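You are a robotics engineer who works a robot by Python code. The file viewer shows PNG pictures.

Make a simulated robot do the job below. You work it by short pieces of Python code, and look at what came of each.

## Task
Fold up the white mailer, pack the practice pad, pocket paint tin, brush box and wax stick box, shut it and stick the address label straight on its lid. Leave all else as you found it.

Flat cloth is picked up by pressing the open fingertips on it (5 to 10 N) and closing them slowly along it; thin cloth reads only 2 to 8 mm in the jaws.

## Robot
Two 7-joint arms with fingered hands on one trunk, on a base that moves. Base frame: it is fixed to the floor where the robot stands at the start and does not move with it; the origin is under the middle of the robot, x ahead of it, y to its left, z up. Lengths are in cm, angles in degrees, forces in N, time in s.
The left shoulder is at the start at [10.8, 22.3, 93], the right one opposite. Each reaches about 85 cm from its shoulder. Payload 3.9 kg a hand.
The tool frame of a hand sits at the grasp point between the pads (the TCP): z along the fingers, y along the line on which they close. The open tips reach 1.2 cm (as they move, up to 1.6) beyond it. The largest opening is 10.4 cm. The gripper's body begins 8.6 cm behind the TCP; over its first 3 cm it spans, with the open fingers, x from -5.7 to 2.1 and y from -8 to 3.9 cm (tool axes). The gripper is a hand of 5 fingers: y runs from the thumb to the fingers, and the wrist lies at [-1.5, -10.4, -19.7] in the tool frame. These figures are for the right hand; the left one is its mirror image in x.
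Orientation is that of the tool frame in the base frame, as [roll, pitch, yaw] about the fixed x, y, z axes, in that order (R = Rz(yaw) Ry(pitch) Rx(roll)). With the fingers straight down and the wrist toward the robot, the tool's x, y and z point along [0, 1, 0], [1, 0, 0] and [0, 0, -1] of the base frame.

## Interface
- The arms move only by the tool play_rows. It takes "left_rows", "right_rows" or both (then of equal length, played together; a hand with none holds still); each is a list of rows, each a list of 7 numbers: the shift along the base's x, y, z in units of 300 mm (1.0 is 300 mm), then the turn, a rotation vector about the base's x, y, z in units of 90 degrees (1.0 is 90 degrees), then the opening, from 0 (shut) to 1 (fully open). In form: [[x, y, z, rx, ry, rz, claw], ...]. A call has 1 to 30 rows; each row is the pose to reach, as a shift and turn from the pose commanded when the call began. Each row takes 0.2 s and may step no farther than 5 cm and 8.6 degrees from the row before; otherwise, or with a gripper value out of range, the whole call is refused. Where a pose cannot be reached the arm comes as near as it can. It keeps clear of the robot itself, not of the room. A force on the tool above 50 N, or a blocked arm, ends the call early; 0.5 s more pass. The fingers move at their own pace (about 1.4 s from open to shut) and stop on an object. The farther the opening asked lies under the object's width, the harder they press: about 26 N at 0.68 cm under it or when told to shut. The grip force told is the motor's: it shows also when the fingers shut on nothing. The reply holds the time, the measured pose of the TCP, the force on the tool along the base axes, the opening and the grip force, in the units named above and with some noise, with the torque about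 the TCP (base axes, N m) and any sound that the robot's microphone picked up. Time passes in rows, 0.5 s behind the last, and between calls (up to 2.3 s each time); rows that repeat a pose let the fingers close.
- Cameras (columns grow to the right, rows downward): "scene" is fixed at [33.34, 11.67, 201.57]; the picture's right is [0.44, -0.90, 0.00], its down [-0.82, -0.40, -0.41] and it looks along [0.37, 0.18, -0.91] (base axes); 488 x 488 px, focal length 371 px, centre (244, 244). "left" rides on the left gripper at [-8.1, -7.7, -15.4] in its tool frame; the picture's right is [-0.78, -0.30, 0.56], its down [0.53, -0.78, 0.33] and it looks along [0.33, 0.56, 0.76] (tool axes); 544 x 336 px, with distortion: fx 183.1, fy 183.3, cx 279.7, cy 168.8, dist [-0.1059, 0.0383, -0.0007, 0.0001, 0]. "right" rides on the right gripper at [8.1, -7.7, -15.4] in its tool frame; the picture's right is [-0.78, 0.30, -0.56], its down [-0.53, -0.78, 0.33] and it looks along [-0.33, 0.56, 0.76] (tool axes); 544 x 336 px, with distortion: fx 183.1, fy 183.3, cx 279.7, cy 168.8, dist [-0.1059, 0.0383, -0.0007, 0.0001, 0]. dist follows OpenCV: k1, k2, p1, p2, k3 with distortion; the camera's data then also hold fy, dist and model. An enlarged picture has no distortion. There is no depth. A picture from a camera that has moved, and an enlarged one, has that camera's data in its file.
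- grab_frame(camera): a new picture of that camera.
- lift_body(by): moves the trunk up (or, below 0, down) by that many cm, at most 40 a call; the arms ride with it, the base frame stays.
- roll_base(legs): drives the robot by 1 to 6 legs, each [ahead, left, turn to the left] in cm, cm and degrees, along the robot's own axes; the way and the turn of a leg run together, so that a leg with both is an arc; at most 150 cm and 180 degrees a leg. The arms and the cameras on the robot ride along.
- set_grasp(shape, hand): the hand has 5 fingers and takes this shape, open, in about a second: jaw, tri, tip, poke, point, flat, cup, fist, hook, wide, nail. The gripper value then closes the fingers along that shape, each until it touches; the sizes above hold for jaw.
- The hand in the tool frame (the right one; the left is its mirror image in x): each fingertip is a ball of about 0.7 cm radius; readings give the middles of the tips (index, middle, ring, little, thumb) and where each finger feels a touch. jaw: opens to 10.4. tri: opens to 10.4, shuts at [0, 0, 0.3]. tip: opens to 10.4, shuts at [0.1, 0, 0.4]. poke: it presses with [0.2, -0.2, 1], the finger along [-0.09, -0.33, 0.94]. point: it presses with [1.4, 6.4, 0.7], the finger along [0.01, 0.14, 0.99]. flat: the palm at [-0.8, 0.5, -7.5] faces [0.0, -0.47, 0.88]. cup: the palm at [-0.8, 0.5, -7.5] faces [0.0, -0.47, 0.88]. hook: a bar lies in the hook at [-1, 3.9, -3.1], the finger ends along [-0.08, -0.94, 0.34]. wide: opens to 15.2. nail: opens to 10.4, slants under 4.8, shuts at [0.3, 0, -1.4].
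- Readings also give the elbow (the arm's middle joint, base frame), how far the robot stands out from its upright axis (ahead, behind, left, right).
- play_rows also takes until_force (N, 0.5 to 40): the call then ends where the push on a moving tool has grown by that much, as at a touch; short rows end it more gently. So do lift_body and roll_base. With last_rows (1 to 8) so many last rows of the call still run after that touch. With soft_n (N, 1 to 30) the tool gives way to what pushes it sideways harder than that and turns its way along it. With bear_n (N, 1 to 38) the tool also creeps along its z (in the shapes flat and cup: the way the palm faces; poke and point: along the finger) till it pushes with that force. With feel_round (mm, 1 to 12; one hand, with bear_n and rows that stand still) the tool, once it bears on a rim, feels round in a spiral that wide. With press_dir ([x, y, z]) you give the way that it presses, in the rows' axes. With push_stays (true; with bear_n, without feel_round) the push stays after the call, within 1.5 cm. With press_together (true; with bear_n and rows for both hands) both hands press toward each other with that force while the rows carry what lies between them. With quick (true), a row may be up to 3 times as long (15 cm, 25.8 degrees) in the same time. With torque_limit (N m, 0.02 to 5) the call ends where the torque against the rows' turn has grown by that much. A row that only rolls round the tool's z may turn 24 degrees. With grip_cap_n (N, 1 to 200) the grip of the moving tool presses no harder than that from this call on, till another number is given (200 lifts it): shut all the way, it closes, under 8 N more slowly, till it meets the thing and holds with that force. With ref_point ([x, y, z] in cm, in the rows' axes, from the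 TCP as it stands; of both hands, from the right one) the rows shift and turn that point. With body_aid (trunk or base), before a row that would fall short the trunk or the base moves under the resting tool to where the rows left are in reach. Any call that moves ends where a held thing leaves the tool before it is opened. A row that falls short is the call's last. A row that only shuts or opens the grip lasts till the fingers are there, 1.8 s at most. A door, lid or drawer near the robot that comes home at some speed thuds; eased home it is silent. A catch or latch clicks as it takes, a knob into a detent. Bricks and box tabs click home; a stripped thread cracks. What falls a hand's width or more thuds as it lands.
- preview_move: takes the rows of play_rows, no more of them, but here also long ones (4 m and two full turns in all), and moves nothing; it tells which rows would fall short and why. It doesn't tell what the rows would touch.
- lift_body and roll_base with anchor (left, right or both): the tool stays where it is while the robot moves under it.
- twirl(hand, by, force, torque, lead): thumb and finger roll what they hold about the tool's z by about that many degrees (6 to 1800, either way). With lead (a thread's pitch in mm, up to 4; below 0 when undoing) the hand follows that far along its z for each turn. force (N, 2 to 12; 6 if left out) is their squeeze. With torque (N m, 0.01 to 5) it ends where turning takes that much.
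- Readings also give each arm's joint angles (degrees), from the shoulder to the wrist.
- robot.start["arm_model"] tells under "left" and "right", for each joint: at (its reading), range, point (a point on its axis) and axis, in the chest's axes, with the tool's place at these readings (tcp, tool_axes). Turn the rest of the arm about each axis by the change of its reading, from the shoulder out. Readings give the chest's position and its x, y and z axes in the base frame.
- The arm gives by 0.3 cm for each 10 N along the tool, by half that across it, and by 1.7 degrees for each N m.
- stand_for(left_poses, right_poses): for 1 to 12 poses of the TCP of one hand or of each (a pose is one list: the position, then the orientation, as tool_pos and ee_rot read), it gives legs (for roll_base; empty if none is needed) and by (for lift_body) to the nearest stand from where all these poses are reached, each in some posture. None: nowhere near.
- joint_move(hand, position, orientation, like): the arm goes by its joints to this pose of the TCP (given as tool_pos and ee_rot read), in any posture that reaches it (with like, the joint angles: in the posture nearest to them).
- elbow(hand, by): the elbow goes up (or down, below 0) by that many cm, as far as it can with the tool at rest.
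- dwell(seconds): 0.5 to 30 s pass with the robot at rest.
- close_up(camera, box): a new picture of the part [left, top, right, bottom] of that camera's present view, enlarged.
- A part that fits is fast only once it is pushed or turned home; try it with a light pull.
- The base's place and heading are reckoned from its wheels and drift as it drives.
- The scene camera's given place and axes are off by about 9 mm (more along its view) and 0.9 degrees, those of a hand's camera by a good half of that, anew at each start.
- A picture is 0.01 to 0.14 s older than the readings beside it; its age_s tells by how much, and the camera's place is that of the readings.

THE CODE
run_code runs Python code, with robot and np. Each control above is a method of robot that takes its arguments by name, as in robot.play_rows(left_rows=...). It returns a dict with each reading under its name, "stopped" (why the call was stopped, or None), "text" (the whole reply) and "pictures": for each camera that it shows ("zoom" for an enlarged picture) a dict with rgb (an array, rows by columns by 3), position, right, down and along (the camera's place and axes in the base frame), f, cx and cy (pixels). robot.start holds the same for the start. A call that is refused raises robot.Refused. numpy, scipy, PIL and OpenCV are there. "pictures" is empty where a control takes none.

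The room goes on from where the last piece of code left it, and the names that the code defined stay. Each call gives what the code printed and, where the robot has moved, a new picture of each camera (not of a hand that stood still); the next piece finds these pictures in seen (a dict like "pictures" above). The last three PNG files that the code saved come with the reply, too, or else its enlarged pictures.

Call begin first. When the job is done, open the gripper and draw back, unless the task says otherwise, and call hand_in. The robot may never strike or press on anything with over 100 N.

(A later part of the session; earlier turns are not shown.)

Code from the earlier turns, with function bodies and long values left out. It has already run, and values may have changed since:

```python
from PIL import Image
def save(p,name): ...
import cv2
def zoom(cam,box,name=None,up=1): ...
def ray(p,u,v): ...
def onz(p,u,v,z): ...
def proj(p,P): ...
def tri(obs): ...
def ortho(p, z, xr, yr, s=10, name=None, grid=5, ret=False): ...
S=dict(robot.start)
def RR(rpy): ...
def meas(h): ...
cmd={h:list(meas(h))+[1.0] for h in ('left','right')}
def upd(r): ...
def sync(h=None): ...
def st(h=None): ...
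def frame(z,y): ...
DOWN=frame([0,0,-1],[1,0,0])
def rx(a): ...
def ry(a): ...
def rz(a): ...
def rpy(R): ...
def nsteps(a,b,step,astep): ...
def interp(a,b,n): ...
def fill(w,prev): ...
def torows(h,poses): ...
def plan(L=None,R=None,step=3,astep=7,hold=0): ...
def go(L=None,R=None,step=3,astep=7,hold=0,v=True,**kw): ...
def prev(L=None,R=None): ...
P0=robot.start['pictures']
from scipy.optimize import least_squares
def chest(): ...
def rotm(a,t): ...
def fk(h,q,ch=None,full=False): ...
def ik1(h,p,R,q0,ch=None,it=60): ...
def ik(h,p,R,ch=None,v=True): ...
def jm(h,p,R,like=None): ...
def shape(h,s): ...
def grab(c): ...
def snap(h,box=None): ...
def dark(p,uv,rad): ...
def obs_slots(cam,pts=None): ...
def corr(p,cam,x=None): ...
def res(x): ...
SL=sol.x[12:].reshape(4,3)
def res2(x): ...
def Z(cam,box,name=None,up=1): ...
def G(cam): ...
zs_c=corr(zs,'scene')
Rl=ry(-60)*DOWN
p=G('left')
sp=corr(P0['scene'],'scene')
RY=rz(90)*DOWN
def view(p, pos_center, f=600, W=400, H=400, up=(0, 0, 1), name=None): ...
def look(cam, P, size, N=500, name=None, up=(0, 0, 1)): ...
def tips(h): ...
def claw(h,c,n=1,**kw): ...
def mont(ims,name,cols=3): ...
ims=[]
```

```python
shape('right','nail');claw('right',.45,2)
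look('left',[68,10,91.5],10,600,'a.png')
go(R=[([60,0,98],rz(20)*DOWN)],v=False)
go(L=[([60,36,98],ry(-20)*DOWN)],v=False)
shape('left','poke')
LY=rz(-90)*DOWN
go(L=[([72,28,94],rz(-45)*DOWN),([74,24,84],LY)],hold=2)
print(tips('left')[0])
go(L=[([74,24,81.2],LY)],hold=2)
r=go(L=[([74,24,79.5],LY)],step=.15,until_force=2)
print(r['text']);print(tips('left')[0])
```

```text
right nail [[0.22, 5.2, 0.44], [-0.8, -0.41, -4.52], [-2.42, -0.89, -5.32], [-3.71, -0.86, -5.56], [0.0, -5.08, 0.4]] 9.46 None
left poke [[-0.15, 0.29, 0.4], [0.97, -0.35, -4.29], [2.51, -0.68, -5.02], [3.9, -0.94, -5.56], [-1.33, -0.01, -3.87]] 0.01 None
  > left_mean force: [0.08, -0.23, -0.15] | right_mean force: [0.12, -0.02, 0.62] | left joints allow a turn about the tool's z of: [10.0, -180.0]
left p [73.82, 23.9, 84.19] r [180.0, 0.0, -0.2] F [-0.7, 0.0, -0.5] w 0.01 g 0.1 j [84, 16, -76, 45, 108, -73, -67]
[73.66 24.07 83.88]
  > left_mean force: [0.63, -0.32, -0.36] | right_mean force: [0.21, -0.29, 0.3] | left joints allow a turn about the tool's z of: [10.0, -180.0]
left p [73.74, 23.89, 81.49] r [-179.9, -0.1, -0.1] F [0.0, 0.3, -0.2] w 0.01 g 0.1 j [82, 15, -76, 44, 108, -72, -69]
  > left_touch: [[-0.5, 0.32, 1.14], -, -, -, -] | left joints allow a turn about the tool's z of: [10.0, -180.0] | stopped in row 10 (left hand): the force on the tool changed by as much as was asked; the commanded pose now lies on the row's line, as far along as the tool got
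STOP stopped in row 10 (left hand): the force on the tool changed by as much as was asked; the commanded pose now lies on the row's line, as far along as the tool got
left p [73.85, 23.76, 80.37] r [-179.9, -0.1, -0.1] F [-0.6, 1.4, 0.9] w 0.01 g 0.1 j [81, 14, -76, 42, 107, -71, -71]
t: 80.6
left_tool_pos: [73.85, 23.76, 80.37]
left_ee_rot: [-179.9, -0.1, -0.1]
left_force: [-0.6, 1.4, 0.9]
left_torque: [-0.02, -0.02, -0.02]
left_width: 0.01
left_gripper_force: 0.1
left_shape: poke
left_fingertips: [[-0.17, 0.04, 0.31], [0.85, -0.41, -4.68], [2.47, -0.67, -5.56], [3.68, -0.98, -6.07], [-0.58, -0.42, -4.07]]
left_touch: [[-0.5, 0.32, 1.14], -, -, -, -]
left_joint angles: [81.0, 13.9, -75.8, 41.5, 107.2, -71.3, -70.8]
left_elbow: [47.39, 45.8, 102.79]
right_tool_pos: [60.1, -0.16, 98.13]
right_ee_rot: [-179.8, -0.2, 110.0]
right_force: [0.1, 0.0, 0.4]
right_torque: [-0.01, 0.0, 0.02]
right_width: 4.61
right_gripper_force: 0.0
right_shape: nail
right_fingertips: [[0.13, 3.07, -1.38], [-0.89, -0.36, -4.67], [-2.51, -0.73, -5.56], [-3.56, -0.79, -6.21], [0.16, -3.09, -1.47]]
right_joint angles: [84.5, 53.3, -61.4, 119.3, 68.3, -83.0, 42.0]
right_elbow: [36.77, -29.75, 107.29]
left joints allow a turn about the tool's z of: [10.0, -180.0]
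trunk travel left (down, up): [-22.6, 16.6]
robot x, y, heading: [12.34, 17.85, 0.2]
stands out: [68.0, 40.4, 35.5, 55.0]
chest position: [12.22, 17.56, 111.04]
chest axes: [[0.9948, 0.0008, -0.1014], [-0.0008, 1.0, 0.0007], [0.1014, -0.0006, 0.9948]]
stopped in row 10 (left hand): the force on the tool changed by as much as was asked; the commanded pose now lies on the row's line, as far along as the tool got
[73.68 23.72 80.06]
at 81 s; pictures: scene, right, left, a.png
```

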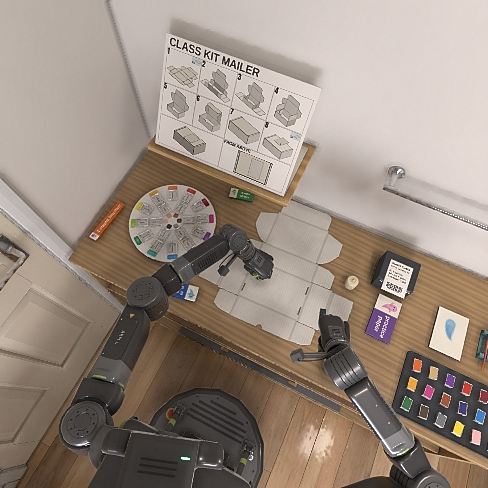

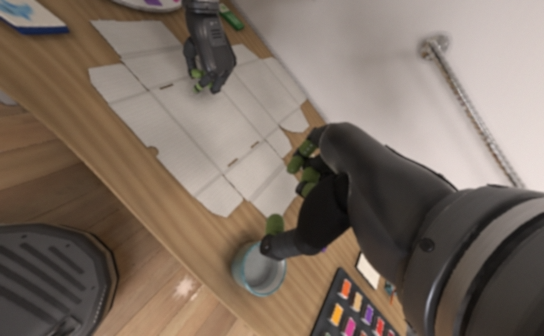

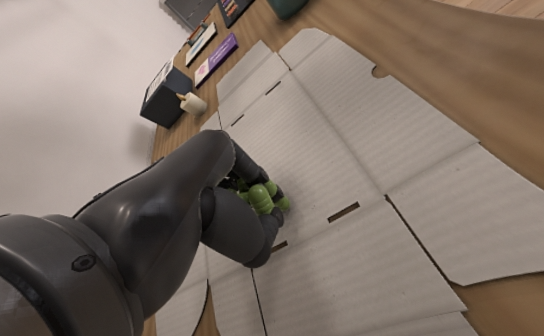

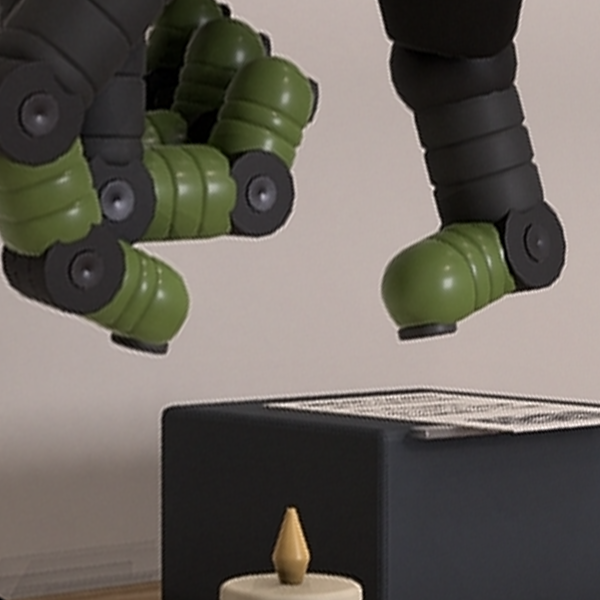

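```python
def mf(h): return np.array(S.get(h+'_mean force',S[h+'_force']))
def rel(h,d,**kw):
    return go(**{('L' if h=='left' else 'R'):[(cmd[h][0]+np.array(d,float),)]},**kw)
rel('left',[0,0,-.45],hold=3);print(tips('left')[0])
def at(R,P,off): return np.array(P,float)-R.apply(np.array(off,float))
TH_=[0.15,-3.08,-1.45]
Rn=ry(-7)*DOWN
print(Rn.apply([[0.13,3.07,-1.38],TH_]))
ik('right',at(Rn,[57.3,10,80],TH_),Rn)
go(R=[(at(Rn,[57.3,8,88],TH_),Rn),(at(Rn,[57.3,10,81.2],TH_),Rn)],hold=2)
print(tips('right'))
r=rel('right',[0,0,-2],step=.15,until_force=2);print(tips('right'),S.get('right_touch'))
look('left',[58.5,10,80],10,600,'a.png')
```

```text
> left_mean force: [0.49, 0.44, 7.73] | left_touch: [[-0.51, 0.31, 1.05], -, -, -, -] | right_mean force: [0.17, 0.23, 0.08] | left joints allow a turn about the tool's z of: [10.0, -170.0]
left p [73.99, 23.71, 80.37] r [180.0, -0.2, 0.0] F [0.3, 1.5, 8.8] w 0.01 g 0.0 j [81, 14, -76, 41, 107, -71, -71]
[73.65 23.85 80.08]
[[ 2.88  0.13  1.74]
 [-3.23  0.15  1.06]]
   right [ 68  33 -84 116  22 -84  83] err 0.0 marg 28 elbow [ 41. -21.  98.] wrist [48.  8. 97.]
   right [ 52  30 -66 116  14 -89  69] err 0.0 marg 26 elbow [ 38. -20.  91.] wrist [48.  8. 97.]
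   right [  92   30 -112  116 -150   75  -77] err 0.0 marg 14 elbow [ 45. -20. 108.] wrist [48.  8. 97.]
   right [ 24   5 -30 116  -8 -91  30] err 0.0 marg 24 elbow [28. -7. 80.] wrist [48.  8. 97.]
  > left_mean force: [-0.58, 2.35, 8.99] | left_touch: [[-0.51, 0.37, 1.08], -, -, -, -] | right_mean force: [-0.08, 0.1, -0.18] | right joints allow a turn about the tool's z of: [90.0, -240.0]
right p [60.82, 9.62, 80.25] r [173.0, -0.1, 90.0] F [0.6, -0.9, 0.7] w 4.61 g 0.0 j [67, 34, -80, 117, 22, -86, 80]
[[63.7   9.75 81.99]
 [59.89  8.72 84.84]
 [59.42  7.1  85.68]
 [59.28  6.05 86.31]
 [57.57  9.78 81.33]]
  > left_touch: [[-0.39, 0.92, 1.22], -, -, -, -] | right_touch: [-, -, -, -, [-0.34, -3.53, -0.72]] | right joints allow a turn about the tool's z of: [90.0, -240.0] | stopped in row 14 (right hand): the force on the tool changed by as much as was asked; the commanded pose now lies on the row's line, as far along as the tool got
STOP stopped in row 14 (right hand): the force on the tool changed by as much as was asked; the commanded pose now lies on the row's line, as far along as the tool got
right p [60.76, 9.87, 78.83] r [173.1, -0.1, 90.0] F [0.6, 0.6, 1.6] w 4.61 g 0.1 j [65, 34, -81, 116, 20, -85, 80]
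[[63.64 10.   80.57]
 [59.84  8.97 83.42]
 [59.37  7.35 84.26]
 [59.23  6.3  84.89]
 [57.52 10.03 79.92]] [None, None, None, None, [-0.34, -3.53, -0.72]]
at 88 s; pictures: scene, right, a.png
```

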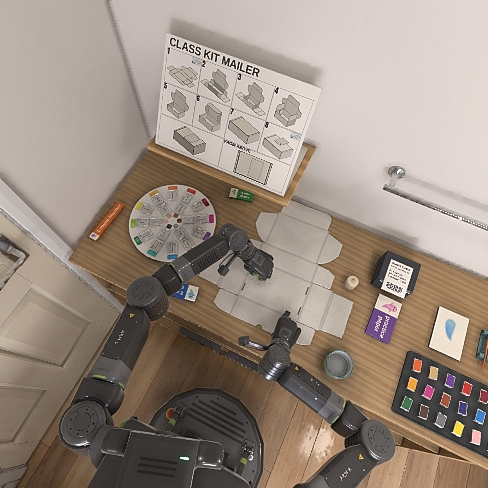

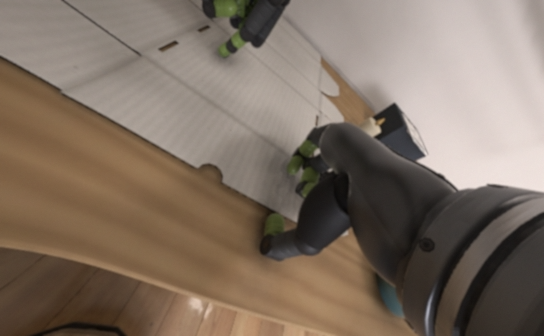

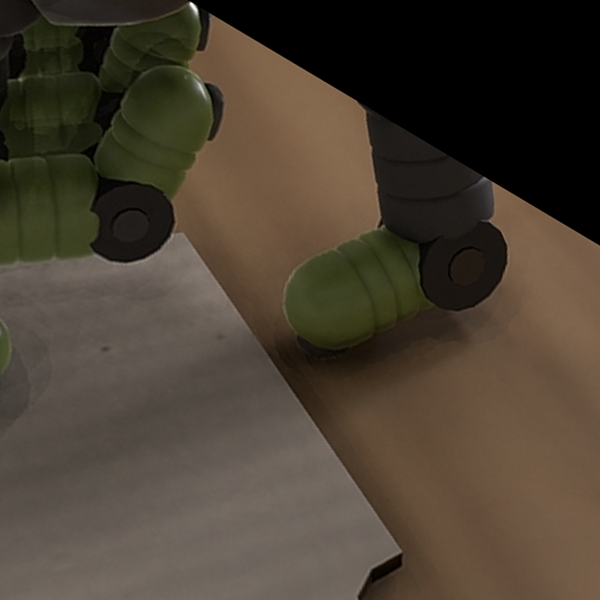

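```python
def brief(h):
    t=tips(h);print(h,'tcp',np.array(S[h+'_tool_pos']),'idx',t[0],'thb',t[4],'F',mf(h),'touch',S.get(h+'_touch'))
def upd(r):
    for h in ('left','right'):
        S.pop(h+'_touch',None);S.pop(h+'_mean force',None)
    for k,v in r.items():
        if k!='pictures': S[k]=v
    return r
R2=ry(-4)*DOWN
pth=cmd['right'][0]+cmd['right'][1].apply(TH_)
go(R=[(at(R2,pth+[0,0,-.08],TH_),R2)],hold=2,v=False);brief('right')
ims=[]
for i in range(5):
    rel('right',[.35,0,0],step=.2,hold=2,v=False);brief('right')
    ims.append(look('left',[59,10,80],6,350))
    if mf('right')[0]<-5: break
brief('left')
mont(ims,'a.png')
```

```text
right tcp [60.58  9.81 78.59] idx [63.54  9.95 80.19] thb [57.39  9.81 79.96] F [ 0.5  -0.17  2.95] touch [None, None, None, None, [-0.3, -2.73, -0.59]]
right tcp [60.88  9.77 78.56] idx [63.85  9.91 80.15] thb [57.51  9.89 79.78] F [-1.1  -1.34  3.88] touch [None, None, None, None, [-0.21, -2.75, -0.59]]
right tcp [61.14  9.83 78.55] idx [64.11  9.97 80.14] thb [57.9   9.95 79.66] F [-1.46  0.09  3.47] touch [None, None, None, None, [-0.24, -2.74, -0.56]]
right tcp [61.52  9.82 78.47] idx [64.49  9.96 80.06] thb [58.28  9.93 79.58] F [-1.97  0.19  3.89] touch [None, None, None, None, [-0.22, -2.79, -0.7]]
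right tcp [61.88  9.67 78.52] idx [64.85  9.81 80.11] thb [58.64  9.78 79.63] F [-1.42  0.09  3.49] touch [None, None, None, None, [-0.18, -2.61, -0.65]]
right tcp [62.29  9.89 78.61] idx [65.26 10.03 80.2 ] thb [59.1  10.02 79.91] F [-1.11 -0.36  3.15] touch [None, None, None, None, [-0.07, -2.59, -0.69]]
left tcp [73.85 23.8  80.38] idx [73.55 23.9  80.08] thb [73.3  24.07 84.5 ] F [0.11 0.08 0.08] touch None
at 95 s; pictures: scene, right, a.png
```

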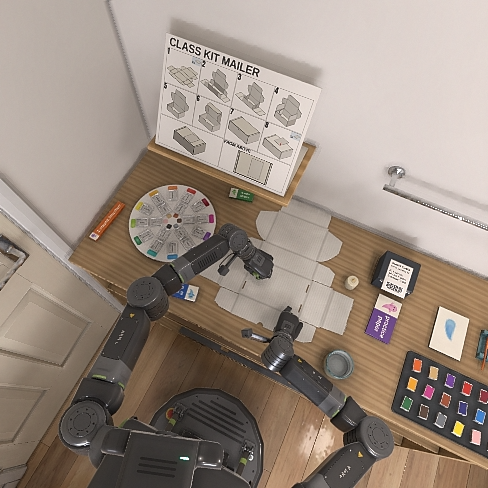

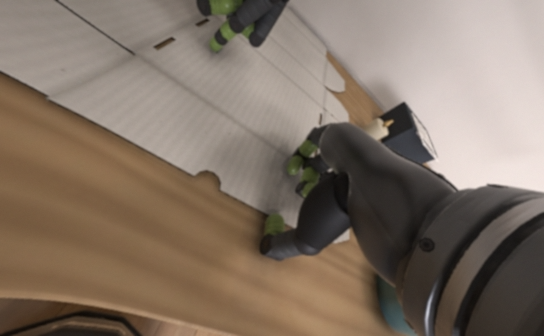

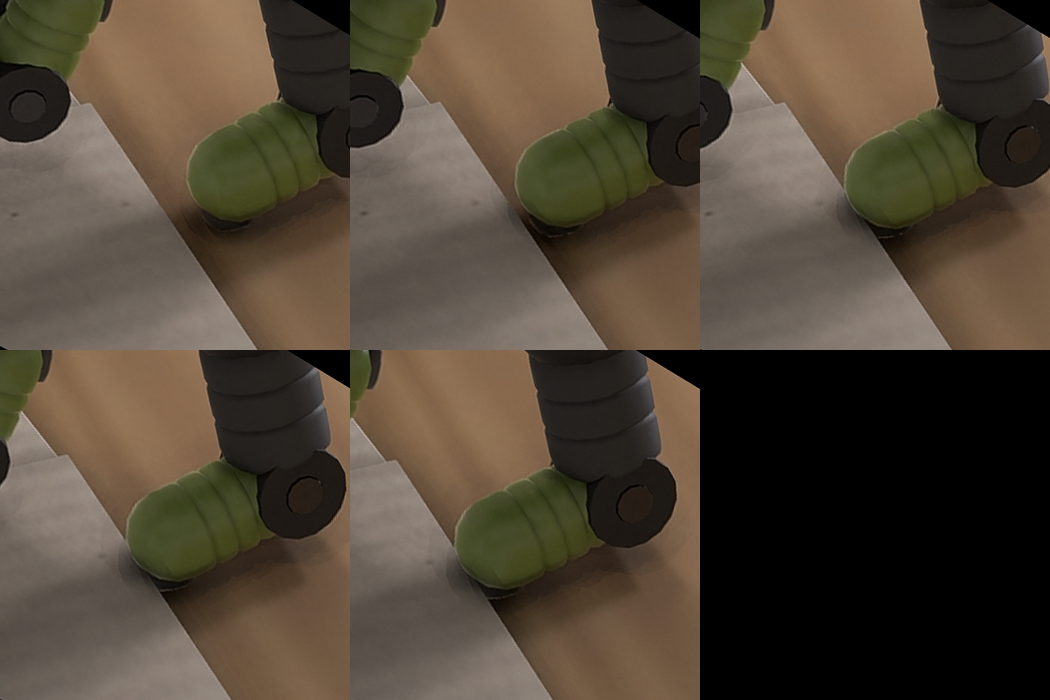

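```python
def hold_down(h,F=10,n=8):
    sync(h)
    r=go(**{('L' if h=='left' else 'R'):[(None,)]},hold=n,bear_n=F,push_stays=True,press_dir=[0,0,-1],v=False);print(r['stopped']);brief(h);return r
r=hold_down('left',12)
print([l for l in r['text'].split('\n') if l.split(':')[0] not in robot.start])
ims=[]
for i in range(3):
    rel('right',[.25,0,0],step=.2,hold=2,v=False);brief('right');brief('left')
    ims.append(look('left',[60,10,80],6,350))
    if mf('right')[0]<-5: break
mont(ims,'a.png')
```

```text
None
left tcp [74.08 23.89 80.26] idx [73.8  24.09 80.05] thb [73.53 24.17 84.38] F [-0.52  0.09 11.1 ] touch [[-0.51, 0.23, 1.06], None, None, None, None]
['left_mean force: [-0.52, 0.09, 11.1]', 'left_still pressing with: 12', 'left_touch: [[-0.51, 0.23, 1.06], -, -, -, -]', 'right_mean force: [-0.05, 0.39, 2.53]', 'right_touch: [-, -, -, -, [-0.36, -2.53, -0.57]]', "left joints allow a turn about the tool's z of: [10.0, -170.0]"]
right tcp [62.46  9.77 78.63] idx [65.43  9.91 80.22] thb [59.23  9.91 79.82] F [-3.08 -0.69  3.82] touch [None, None, None, None, [-0.04, -2.72, -0.73]]
left tcp [73.93 23.88 80.43] idx [73.73 23.82 80.07] thb [73.38 24.16 84.55] F [-0.81  2.4  12.43] touch [[-0.55, 0.37, 1.07], None, None, None, None]
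right tcp [62.6   9.64 78.57] idx [65.57  9.78 80.16] thb [59.43  9.73 79.84] F [-4.61 -0.59  3.63] touch [None, None, None, None, [0.0, -2.64, -0.78]]
left tcp [74.09 23.88 80.31] idx [73.89 23.82 79.95] thb [73.53 24.17 84.43] F [ 0.17  2.52 12.28] touch [[-0.55, 0.38, 0.99], None, None, None, None]
right tcp [62.81  9.71 78.6 ] idx [65.78  9.85 80.19] thb [59.58  9.69 79.86] F [-6.53 -1.67  4.55] touch [None, None, None, None, [-0.16, -2.57, -0.77]]
left tcp [74.14 23.88 80.29] idx [73.94 23.82 79.93] thb [73.57 24.16 84.41] F [ 2.17  2.54 11.56] touch [[-0.56, 0.38, 1.13], None, None, None, None]
at 100 s; pictures: scene, right, a.png
```

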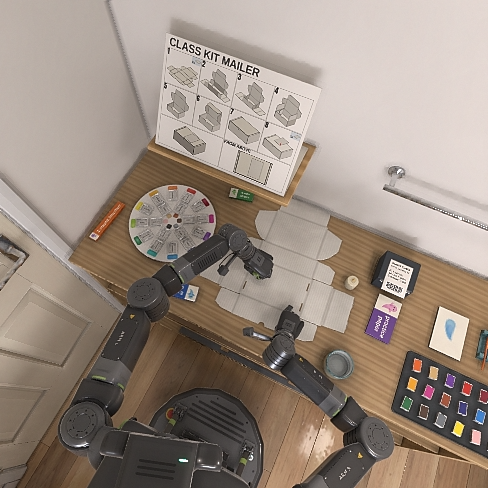

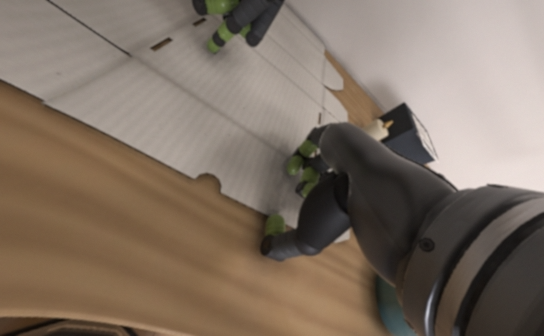

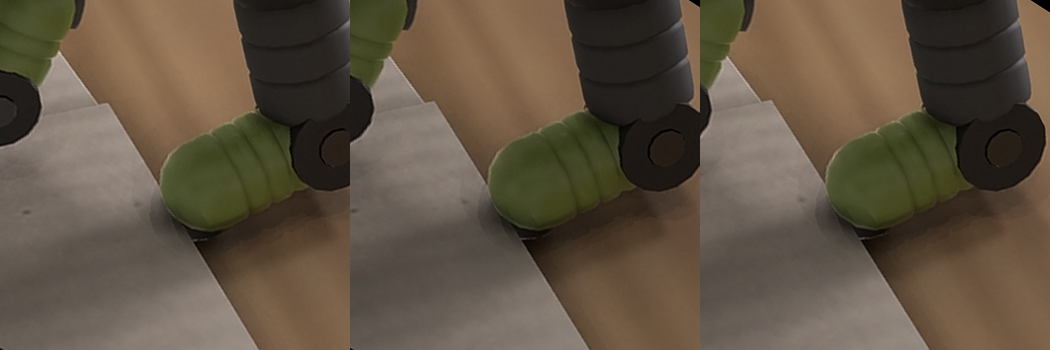

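```python
p0=cmd['right'][0].copy();ims=[]
for a in (5,10,16):
    t=np.radians(a)
    go(R=[(p0+[7.2*(1-np.cos(t)),0,7.2*np.sin(t)],)],step=.25,hold=2,v=False);brief('right')
    ims.append(look('left',[61,10,80.5],7,350))
mont(ims,'a.png')
```

```text
right tcp [62.94  9.53 78.83] idx [65.91  9.67 80.42] thb [59.78  9.61 80.1 ] F [-3.84 -1.85 -0.55] touch [None, None, None, None, [-0.17, -2.6, -0.58]]
right tcp [63.03  9.86 79.72] idx [65.99 10.   81.32] thb [59.87  9.93 80.98] F [-0.01 -0.1   0.01] touch None
right tcp [63.36  9.85 80.44] idx [66.32  9.99 82.04] thb [60.2   9.93 81.7 ] F [-0.22  0.09  0.47] touch None
at 105 s; pictures: scene, right, left, a.png
```

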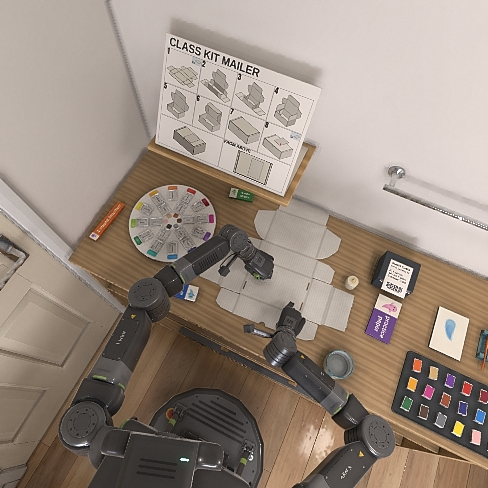

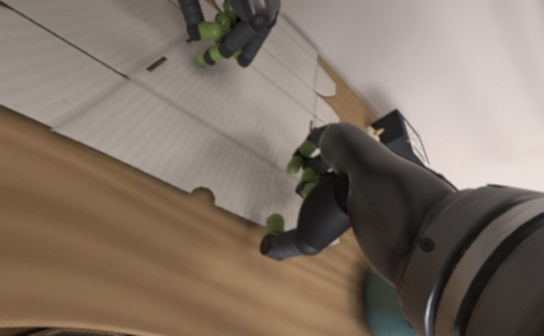

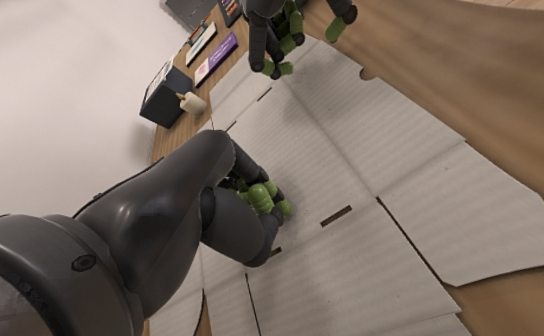

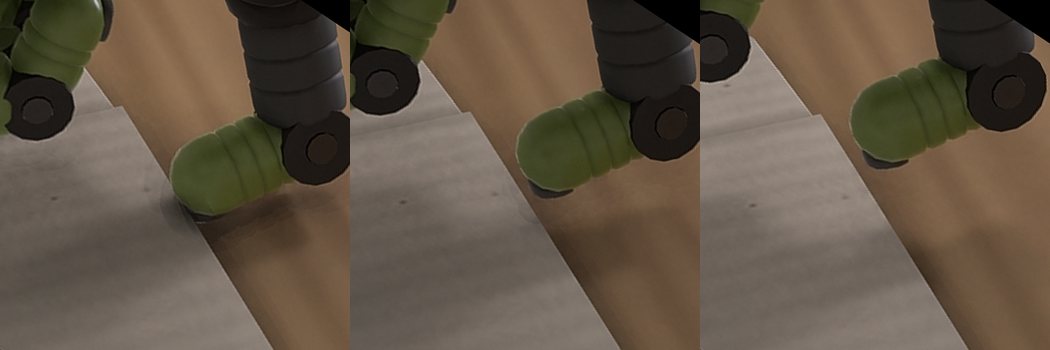

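```python
def orthoB(p,C,yaw,z,ur,vr,s=20,name=None,grid=2):
    q=dict(p);Q=rz(-yaw);q['position']=Q.apply(np.array(p['position'])-np.r_[C[:2],0])
    for k in('right','down','along'): q[k]=Q.apply(p[k])
    return ortho(q,z,ur,vr,s,name,grid,ret=True)
C0=SL.mean(0);print(C0,np.degrees(np.arctan2(SL[2,0]+SL[3,0]-SL[0,0]-SL[1,0],SL[0,1]+SL[1,1]-SL[2,1]-SL[3,1])))
_=orthoB(zs_c,C0,1.68,79.3,(-16,16),(-28,4),34,'a.png',1)
_=orthoB(zs_c,C0,1.68,79.3,(12,37),(-18,4),34,'b.png',1)
```

```text
[73.06 17.07 79.27] 1.6903142839394099
at 105 s; pictures: a.png, b.png
```

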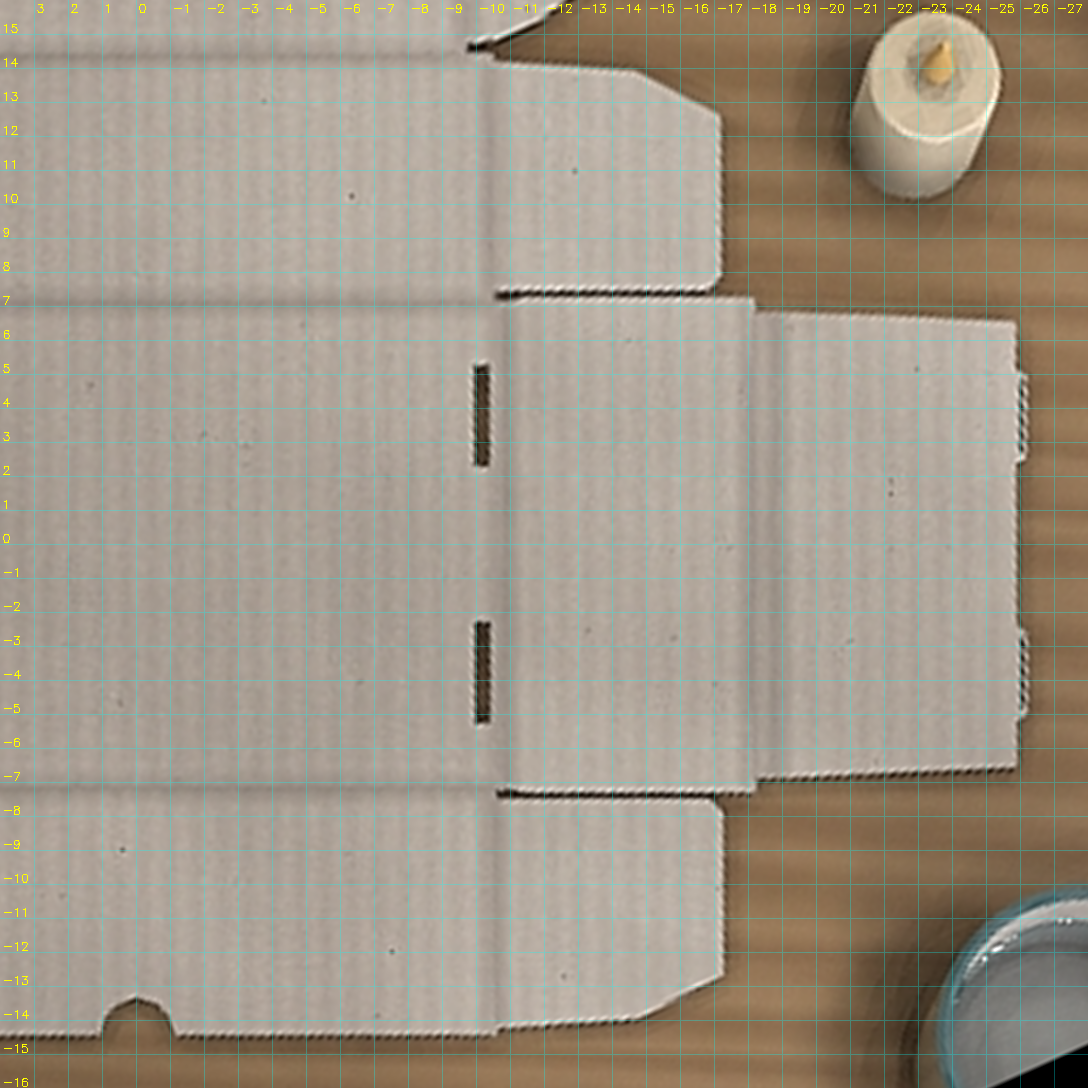

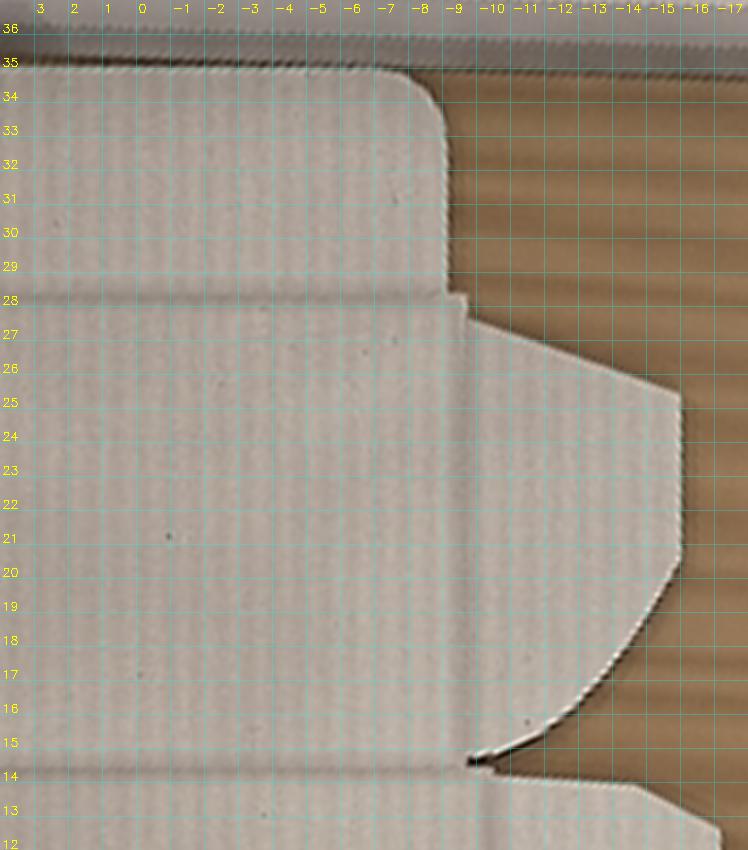

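```python
ZT=79.03;ZB=79.3
B=dict(x=73.06,y=17.07,yaw=1.69,z=79.17,F=0,K=0,FL=0,FR=0,KL=0,KR=0,SL=0,SR=0,TL=0,TR=0,IL=0,IR=0,lid=0,DL=0,DR=0,tuck=0)
def T4(R=None,t=(0,0,0)):
    M=np.eye(4);M[:3,3]=t
    if R is not None: M[:3,:3]=R.as_matrix()
    return M
def panels(b=None):
    b=b or B;T=T4(rz(b['yaw']),(b['x'],b['y'],b['z']));P={}
    P['base']=(T,[(-7.2,-10.9),(-7.2,10.9),(7.2,10.9),(7.2,-10.9)])
    for nm,s in(('F',-1),('K',1)):
        W=T@T4(ry(-s*b[nm]),(s*7.2,0,0));P[nm]=(W,[(0,-10.5),(0,10.5),(s*7.2,10.5),(s*7.2,-10.5)])
        for sd,t in(('L',1),('R',-1)):
            P[nm+sd]=(W@T4(rx(t*b[nm+sd]),(0,t*10.5,0)),[(s*w,t*e) for w,e in[(.25,0),(.25,6.3),(.6,6.7),(5.4,6.7),(6.7,4.2),(7,0)]])
    Ld=P['K'][0]@T4(ry(-b['lid']),(7.15,0,0));P['lid']=(Ld,[(0,-9.7),(0,9.7),(13.9,9.7),(13.9,-9.7)])
    P['tuck']=(Ld@T4(ry(-b['tuck']),(13.9,0,0)),[(0,-9.1),(0,9.1),(5,9.1),(6.2,8.5),(6.75,7.2),(6.75,-7.2),(6.2,-8.5),(5,-9.1)])
    for sd,t in(('L',1),('R',-1)):
        P['D'+sd]=(Ld@T4(rx(t*b['D'+sd]),(0,t*9.7,0)),[(a,t*d) for a,d in[(.3,0),(1,1.9),(2.2,3.5),(4,5),(6.2,6.3),(11.05,6.3),(13.25,0)]])
        O=T@T4(rx(t*b['S'+sd]),(0,t*10.9,0));P['S'+sd]=(O,[(-7.25,0),(7.25,0),(7.25,t*7.25),(-7.25,t*7.25)])
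        St=O@T4(rx(t*b['T'+sd]),(0,t*7.25,0));P['T'+sd]=(St,[(-6.85,0),(6.85,0),(6.85,t*.8),(-6.85,t*.8)])
        P['I'+sd]=(St@T4(rx(t*b['I'+sd]),(0,t*.8,0)),[(u,t*w) for u,w in[(-6.85,0),(6.85,0),(6.55,6.95),(5,6.95),(5,7.25),(2.5,7.25),(2.5,6.95),(-2.5,6.95),(-2.5,7.25),(-5,7.25),(-5,6.95),(-6.55,6.95)]])
        for k in(1,-1): P['slot'+sd+str(k)]=(T,[(k*2.3,t*9.9),(k*5.3,t*9.9),(k*5.3,t*10.4),(k*2.3,t*10.4)])
    return P
def PW(nm,u,v,w=0,b=None): return (panels(b)[nm][0]@np.array([u,v,w,1.]))[:3]
def BW(u,v,h=0): return np.array([B['x'],B['y'],ZB])+rz(B['yaw']).apply([u,v,h])
def WB(P): return rz(-B['yaw']).apply(np.array(P)-[B['x'],B['y'],ZB])
def over(p,name=None,b=None,only=None,up=1):
    im=np.asarray(p['rgb']).astype(np.uint8).copy()
    if up!=1: im=cv2.resize(im,None,fx=up,fy=up,interpolation=cv2.INTER_CUBIC)
    for nm,(T,poly) in panels(b).items():
        if only and nm not in only: continue
        Q=np.array([(T@[u,v,0,1])[:3] for u,v in poly]);Q=np.vstack([np.linspace(Q[i],Q[(i+1)%len(Q)],6) for i in range(len(Q))])
        if (((Q-p['position'])@p['along'])<2).any(): continue
        uv=(proj(p,Q)*up-.5)*16
        cv2.polylines(im,[np.clip(uv,-1e6,1e6).astype(np.int32)],True,(255,0,0),1,cv2.LINE_AA,4)
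    if name: Image.fromarray(im).save(name)
    return im
def fitpose(cam='scene',which=(0,1,2,3),rad=2.5):
    loc=[(3.8,10.15),(-3.8,10.15),(3.8,-10.15),(-3.8,-10.15)];A=[];Bq=[];p=G(cam);H,W=p['rgb'].shape[:2]
    for i in which:
        P=BW(*loc[i]);u,v=proj(p,P)[0];w=40;hh=w*H/W
        if not(10<u<W-10 and 10<v<H-10): continue
        z=Z(cam,[max(0,u-w),max(0,v-hh),min(W,u+w),min(H,v+hh)]);f=dark(z,proj(z,P)[0],z['f']*rad/np.linalg.norm(P-z['position']))
        if f is not None: A.append(loc[i]);Bq.append(onz(z,*f[1],79.27)[:2])
    A=np.array(A);Bq=np.array(Bq)
    s=least_squares(lambda x:(rz(x[2]).apply(np.c_[A,0*A[:,0]])[:,:2]+x[:2]-Bq).ravel(),[B['x'],B['y'],B['yaw']])
    print('pose',s.x,'n',len(A),'res',s.fun)
    if np.abs(s.fun).max()<.3: B['x'],B['y'],B['yaw']=s.x
def sview(name='s.png',ov=True,box=(175,180,375,380),up=2):
    z=Z('scene',box)
    if ov: over(z,name,up=up)
    else: Image.fromarray(cv2.resize(np.asarray(z['rgb']).astype(np.uint8),None,fx=up,fy=up,interpolation=cv2.INTER_CUBIC)).save(name)
    return z
sync()
go(L=[(cmd['left'][0]+[0,0,6],),([64,42,94],rz(-45)*DOWN)],R=[(cmd['right'][0]+[0,0,8],),([56,-4,96],DOWN)],v=False)
r=upd(robot.roll_base(legs=[[4,0,0]]));print(r['stopped'],S['robot x, y, heading']);sync()
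fitpose();_=sview()
```

```text
None [16.14, 17.73, 0.1]
pose [74.25 17.16  4.18] n 4 res [ 0.02 -0.05 -0.03 -0.03  0.02  0.03 -0.02  0.06]
at 110 s; pictures: scene, right, left, s.png
```

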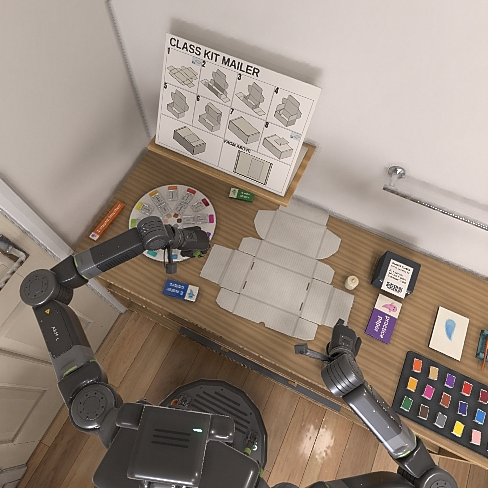

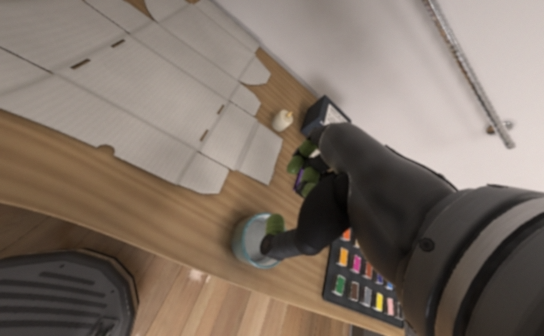

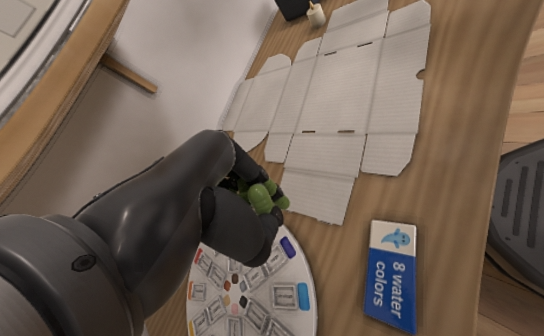

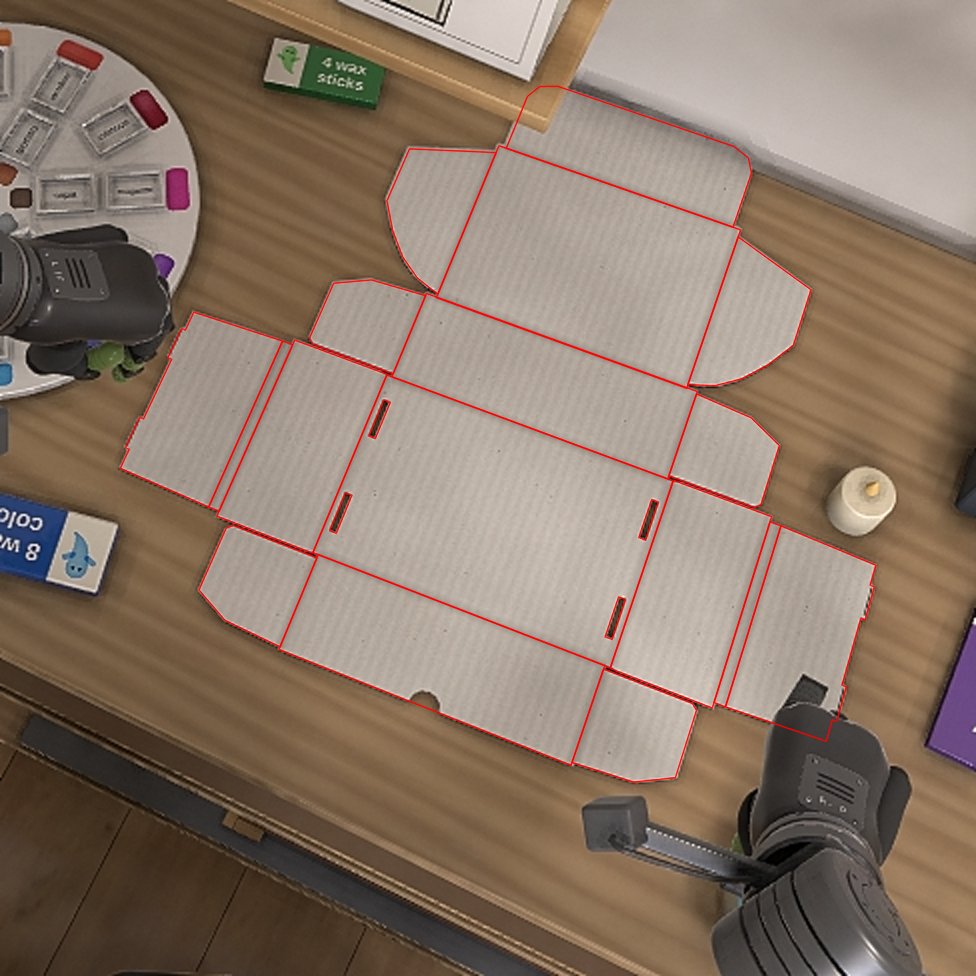

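```python
def rh(h): return 'L' if h=='left' else 'R'
def mv(h,*wps,**kw): return go(**{rh(h):list(wps)},**kw)
fitpose('left',(0,1));fitpose()
shape('left','tip');claw('left',.8,2);print(S['left_fingertips'])
RL=rz(-70)*DOWN
P=BW(3,3.5)
ik('left',P+[0,0,1],RL)
mv('left',(P+[-3,5,12],RL),(P+[0,0,2.2],RL),hold=1)
mv('left',(P+[0,0,0],RL),step=.2,until_force=2,v=False);brief('left')
hold_down('left',10)
```

```text
pose [74.52 17.21  4.38] n 2 res [ 0.02  0.   -0.02 -0.  ]
pose [74.26 17.16  4.2 ] n 4 res [ 0.03 -0.05 -0.03 -0.04  0.03  0.03 -0.02  0.05]
left tip [[0.02, 5.73, 0.37], [0.85, -0.41, -4.68], [2.47, -0.67, -5.56], [3.56, -0.74, -6.16], [-0.16, -5.48, 0.33]] 9.78 None
[[0.0, 4.75, 0.38], [0.85, -0.41, -4.68], [2.51, -0.69, -5.53], [3.56, -0.74, -6.16], [-0.02, -4.72, 0.23]]
   left [ 76  18 -72  59  90 -59 -38] err 0.0 marg 41 elbow [ 50.  48. 101.] wrist [ 75.  31. 100.]
   left [ 68  14 -54  59  75 -68 -39] err 0.0 marg 37 elbow [49. 47. 97.] wrist [ 75.  31. 100.]
  > left joints allow a turn about the tool's z of: [40.0, -150.0]
left p [76.96, 21.02, 81.76] r [179.8, -0.2, 20.1] F [-0.4, 0.3, 0.0] w 8.31 g 0.1 j [80, 20, -78, 62, 94, -57, -36]
left tcp [77.04 21.   80.34] idx [78.67 16.54 79.98] thb [75.26 25.67 80.05] F [-0.2 -0.2  0.9] touch [None, None, None, None, [0.02, -5.01, 1.08]]
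None
left tcp [76.83 21.06 80.34] idx [78.53 16.39 80.02] thb [75.05 25.73 80.06] F [-1.5   1.25  9.22] touch [[-0.36, 5.5, 0.99], None, None, None, [-0.28, -5.58, 1.03]]
at 120 s; pictures: scene, left, 213_zoom.png, 214_zoom.png, 215_zoom.png
```

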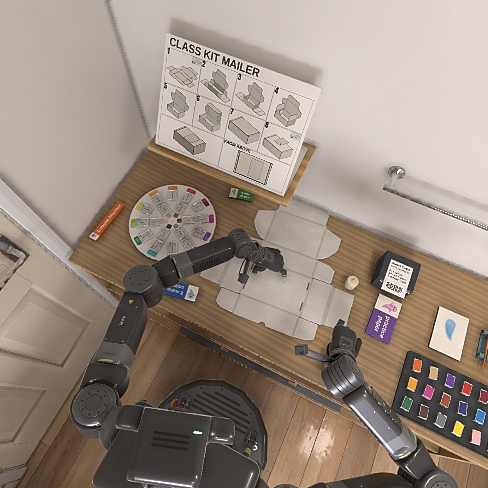

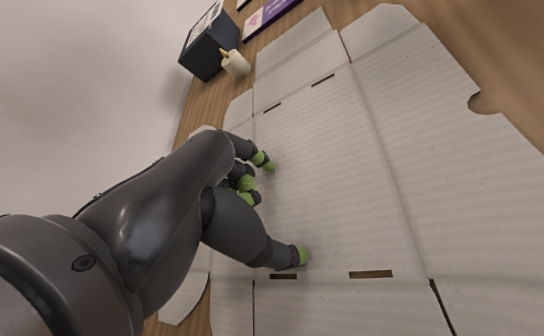

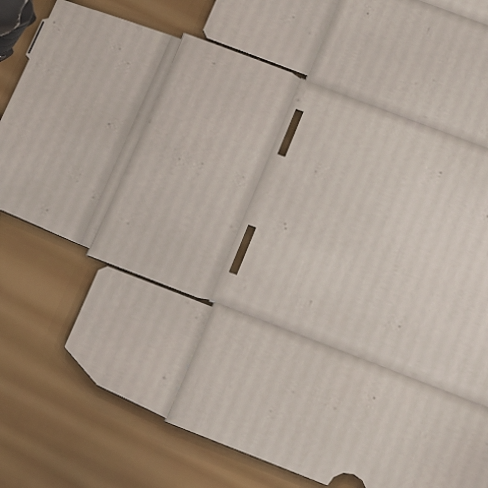

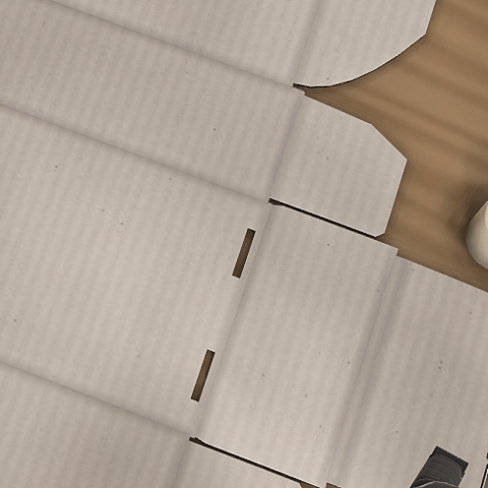

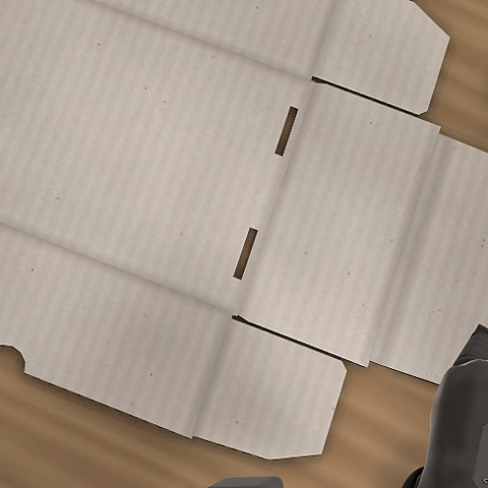

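```python
SOFF=np.array([.26,.05,0])
_corr=corr
def corr(p,cam,x=None):
    q=_corr(p,cam,x)
    if cam=='scene': q['position']=q['position']+SOFF
    return q
B['x'],B['y'],B['yaw']=74.52,17.21,4.25
def drag(h,x,y,yaw,F=6):
    p,R,_=cmd[h];Q=rz(yaw-B['yaw']);c=np.array([B['x'],B['y'],0])
    r=mv(h,(Q.apply(p-c)+[x,y,0],Q*R),step=.4,astep=1.5,hold=2,bear_n=F,press_dir=[0,0,-1],push_stays=True,v=False);brief(h)
    B['x'],B['y'],B['yaw']=x,y,yaw
drag('left',70.8,17.5,0)
hold_down('left',14)
fitpose(which=(1,2,3));_=sview(up=1)
shape('right','tip');claw('right',.6,2);print(S['right_fingertips'])
```

```text
left tcp [73.46 21.01 80.31] idx [74.67 16.66 79.88] thb [72.33 25.44 79.96] F [ 1.66 -0.1   6.33] touch [[-0.2, 5.05, 1.16], None, None, None, [-0.13, -5.2, 1.12]]
None
left tcp [73.47 20.99 80.3 ] idx [74.72 16.64 79.86] thb [72.33 25.41 79.94] F [ 0.03 -0.47 13.22] touch [[-0.31, 4.98, 1.15], None, None, None, [-0.29, -5.21, 1.14]]
pose [70.6  18.59 -0.04] n 1 res [ 0. -0.]
right tip [[0.03, 5.68, 0.25], [-0.89, -0.36, -4.67], [-2.51, -0.73, -5.56], [-3.56, -0.79, -6.21], [0.2, -5.88, 0.16]] 9.79 None
[[0.0, 3.78, 0.37], [-0.89, -0.36, -4.67], [-2.51, -0.73, -5.56], [-3.68, -0.85, -6.18], [0.02, -3.94, 0.31]]
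at 129 s; pictures: scene, right, left, s.png
```

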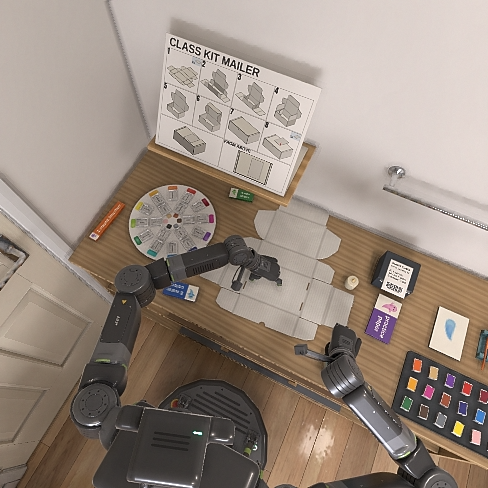

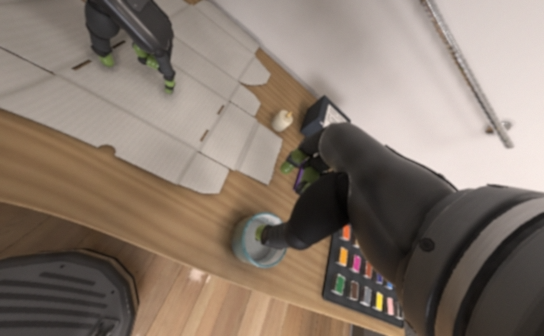

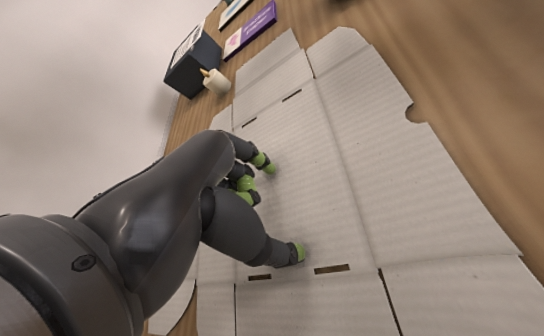

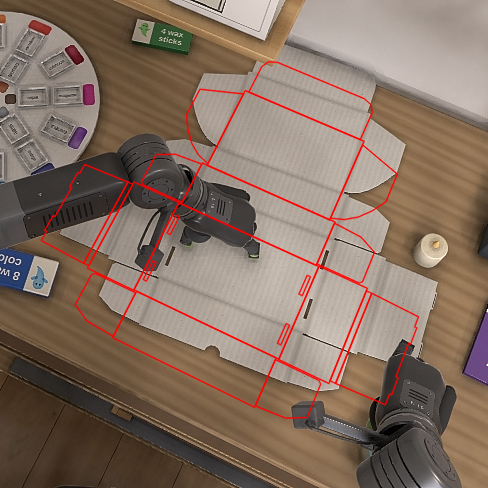

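```python
B['x'],B['y'],B['yaw']=74.52,17.21,4.25
sync('left');rel('left',[0,0,2],v=False);claw('left',1,2)
fitpose(which=(1,2,3))
P=BW(2.5,2.5)
mv('left',(P+[0,0,1.8],RL),v=False)
mv('left',(P+[0,0,0],RL),step=.2,until_force=2,v=False)
hold_down('left',6);print(S['left_fingertips'])
Image.new('RGB',(8,8)).save('x.png')
```

```text
pose [74.54 17.19  4.08] n 3 res [ 0.   -0.04  0.03  0.   -0.03  0.04]
None
left tcp [77.07 19.87 80.04] idx [79.03 14.36 79.87] thb [74.95 25.84 80.16] F [-0.25 -0.92  4.6 ] touch [[-0.08, 6.01, 0.72], None, None, None, [-0.11, -6.33, 0.63]]
[[-0.01, 5.85, 0.21], [0.78, -0.35, -4.76], [2.6, -0.72, -5.56], [3.69, -0.74, -6.2], [0.02, -6.33, -0.16]]
at 141 s; pictures: scene, left, x.png
```

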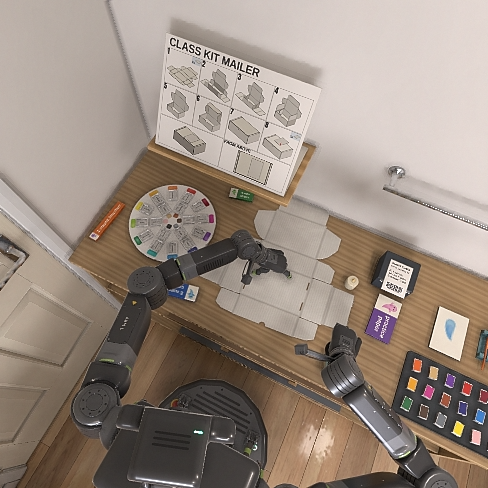

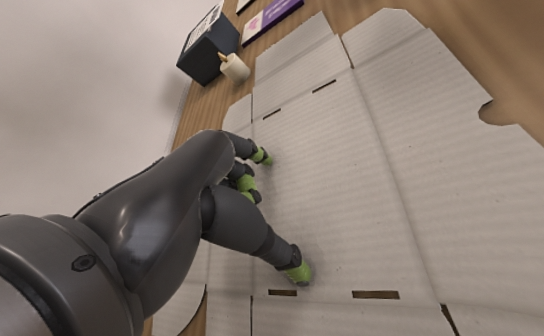

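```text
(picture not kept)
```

```python
drag('left',70.8,17.5,0)
hold_down('left',12)
fitpose(which=(1,2,3));_=sview(up=1)
```

```text
left tcp [73.52 20.03 80.3 ] idx [74.85 15.15 79.93] thb [71.78 25.69 80.06] F [2.59 0.39 6.15] touch [[-0.33, 5.43, 1.05], None, None, None, [0.07, -6.03, 0.9]]
None
left tcp [73.55 20.   80.26] idx [74.85 15.11 79.93] thb [71.85 25.66 80.09] F [ 0.05  1.61 11.17] touch [[-0.32, 5.55, 0.97], None, None, None, [-0.13, -5.92, 0.86]]
Traceback (most recent call last):
  File "code28", line 4, in <module>
    fitpose(which=(1,2,3));_=sview(up=1)
    ~~~~~~~^^^^^^^^^^^^^^^
  File "code24", line 46, in fitpose
    s=least_squares(lambda x:(rz(x[2]).apply(np.c_[A,0*A[:,0]])[:,:2]+x[:2]-Bq).ravel(),[B['x'],B['y'],B['yaw']])
  File "code24", line 46, in <lambda>
    s=least_squares(lambda x:(rz(x[2]).apply(np.c_[A,0*A[:,0]])[:,:2]+x[:2]-Bq).ravel(),[B['x'],B['y'],B['yaw']])
                                                       ~^^^^^
IndexError: too many indices for array: array is 1-dimensional, but 2 were indexed
at 148 s; pictures: scene, left, 245_zoom.png, 246_zoom.png, 247_zoom.png
```

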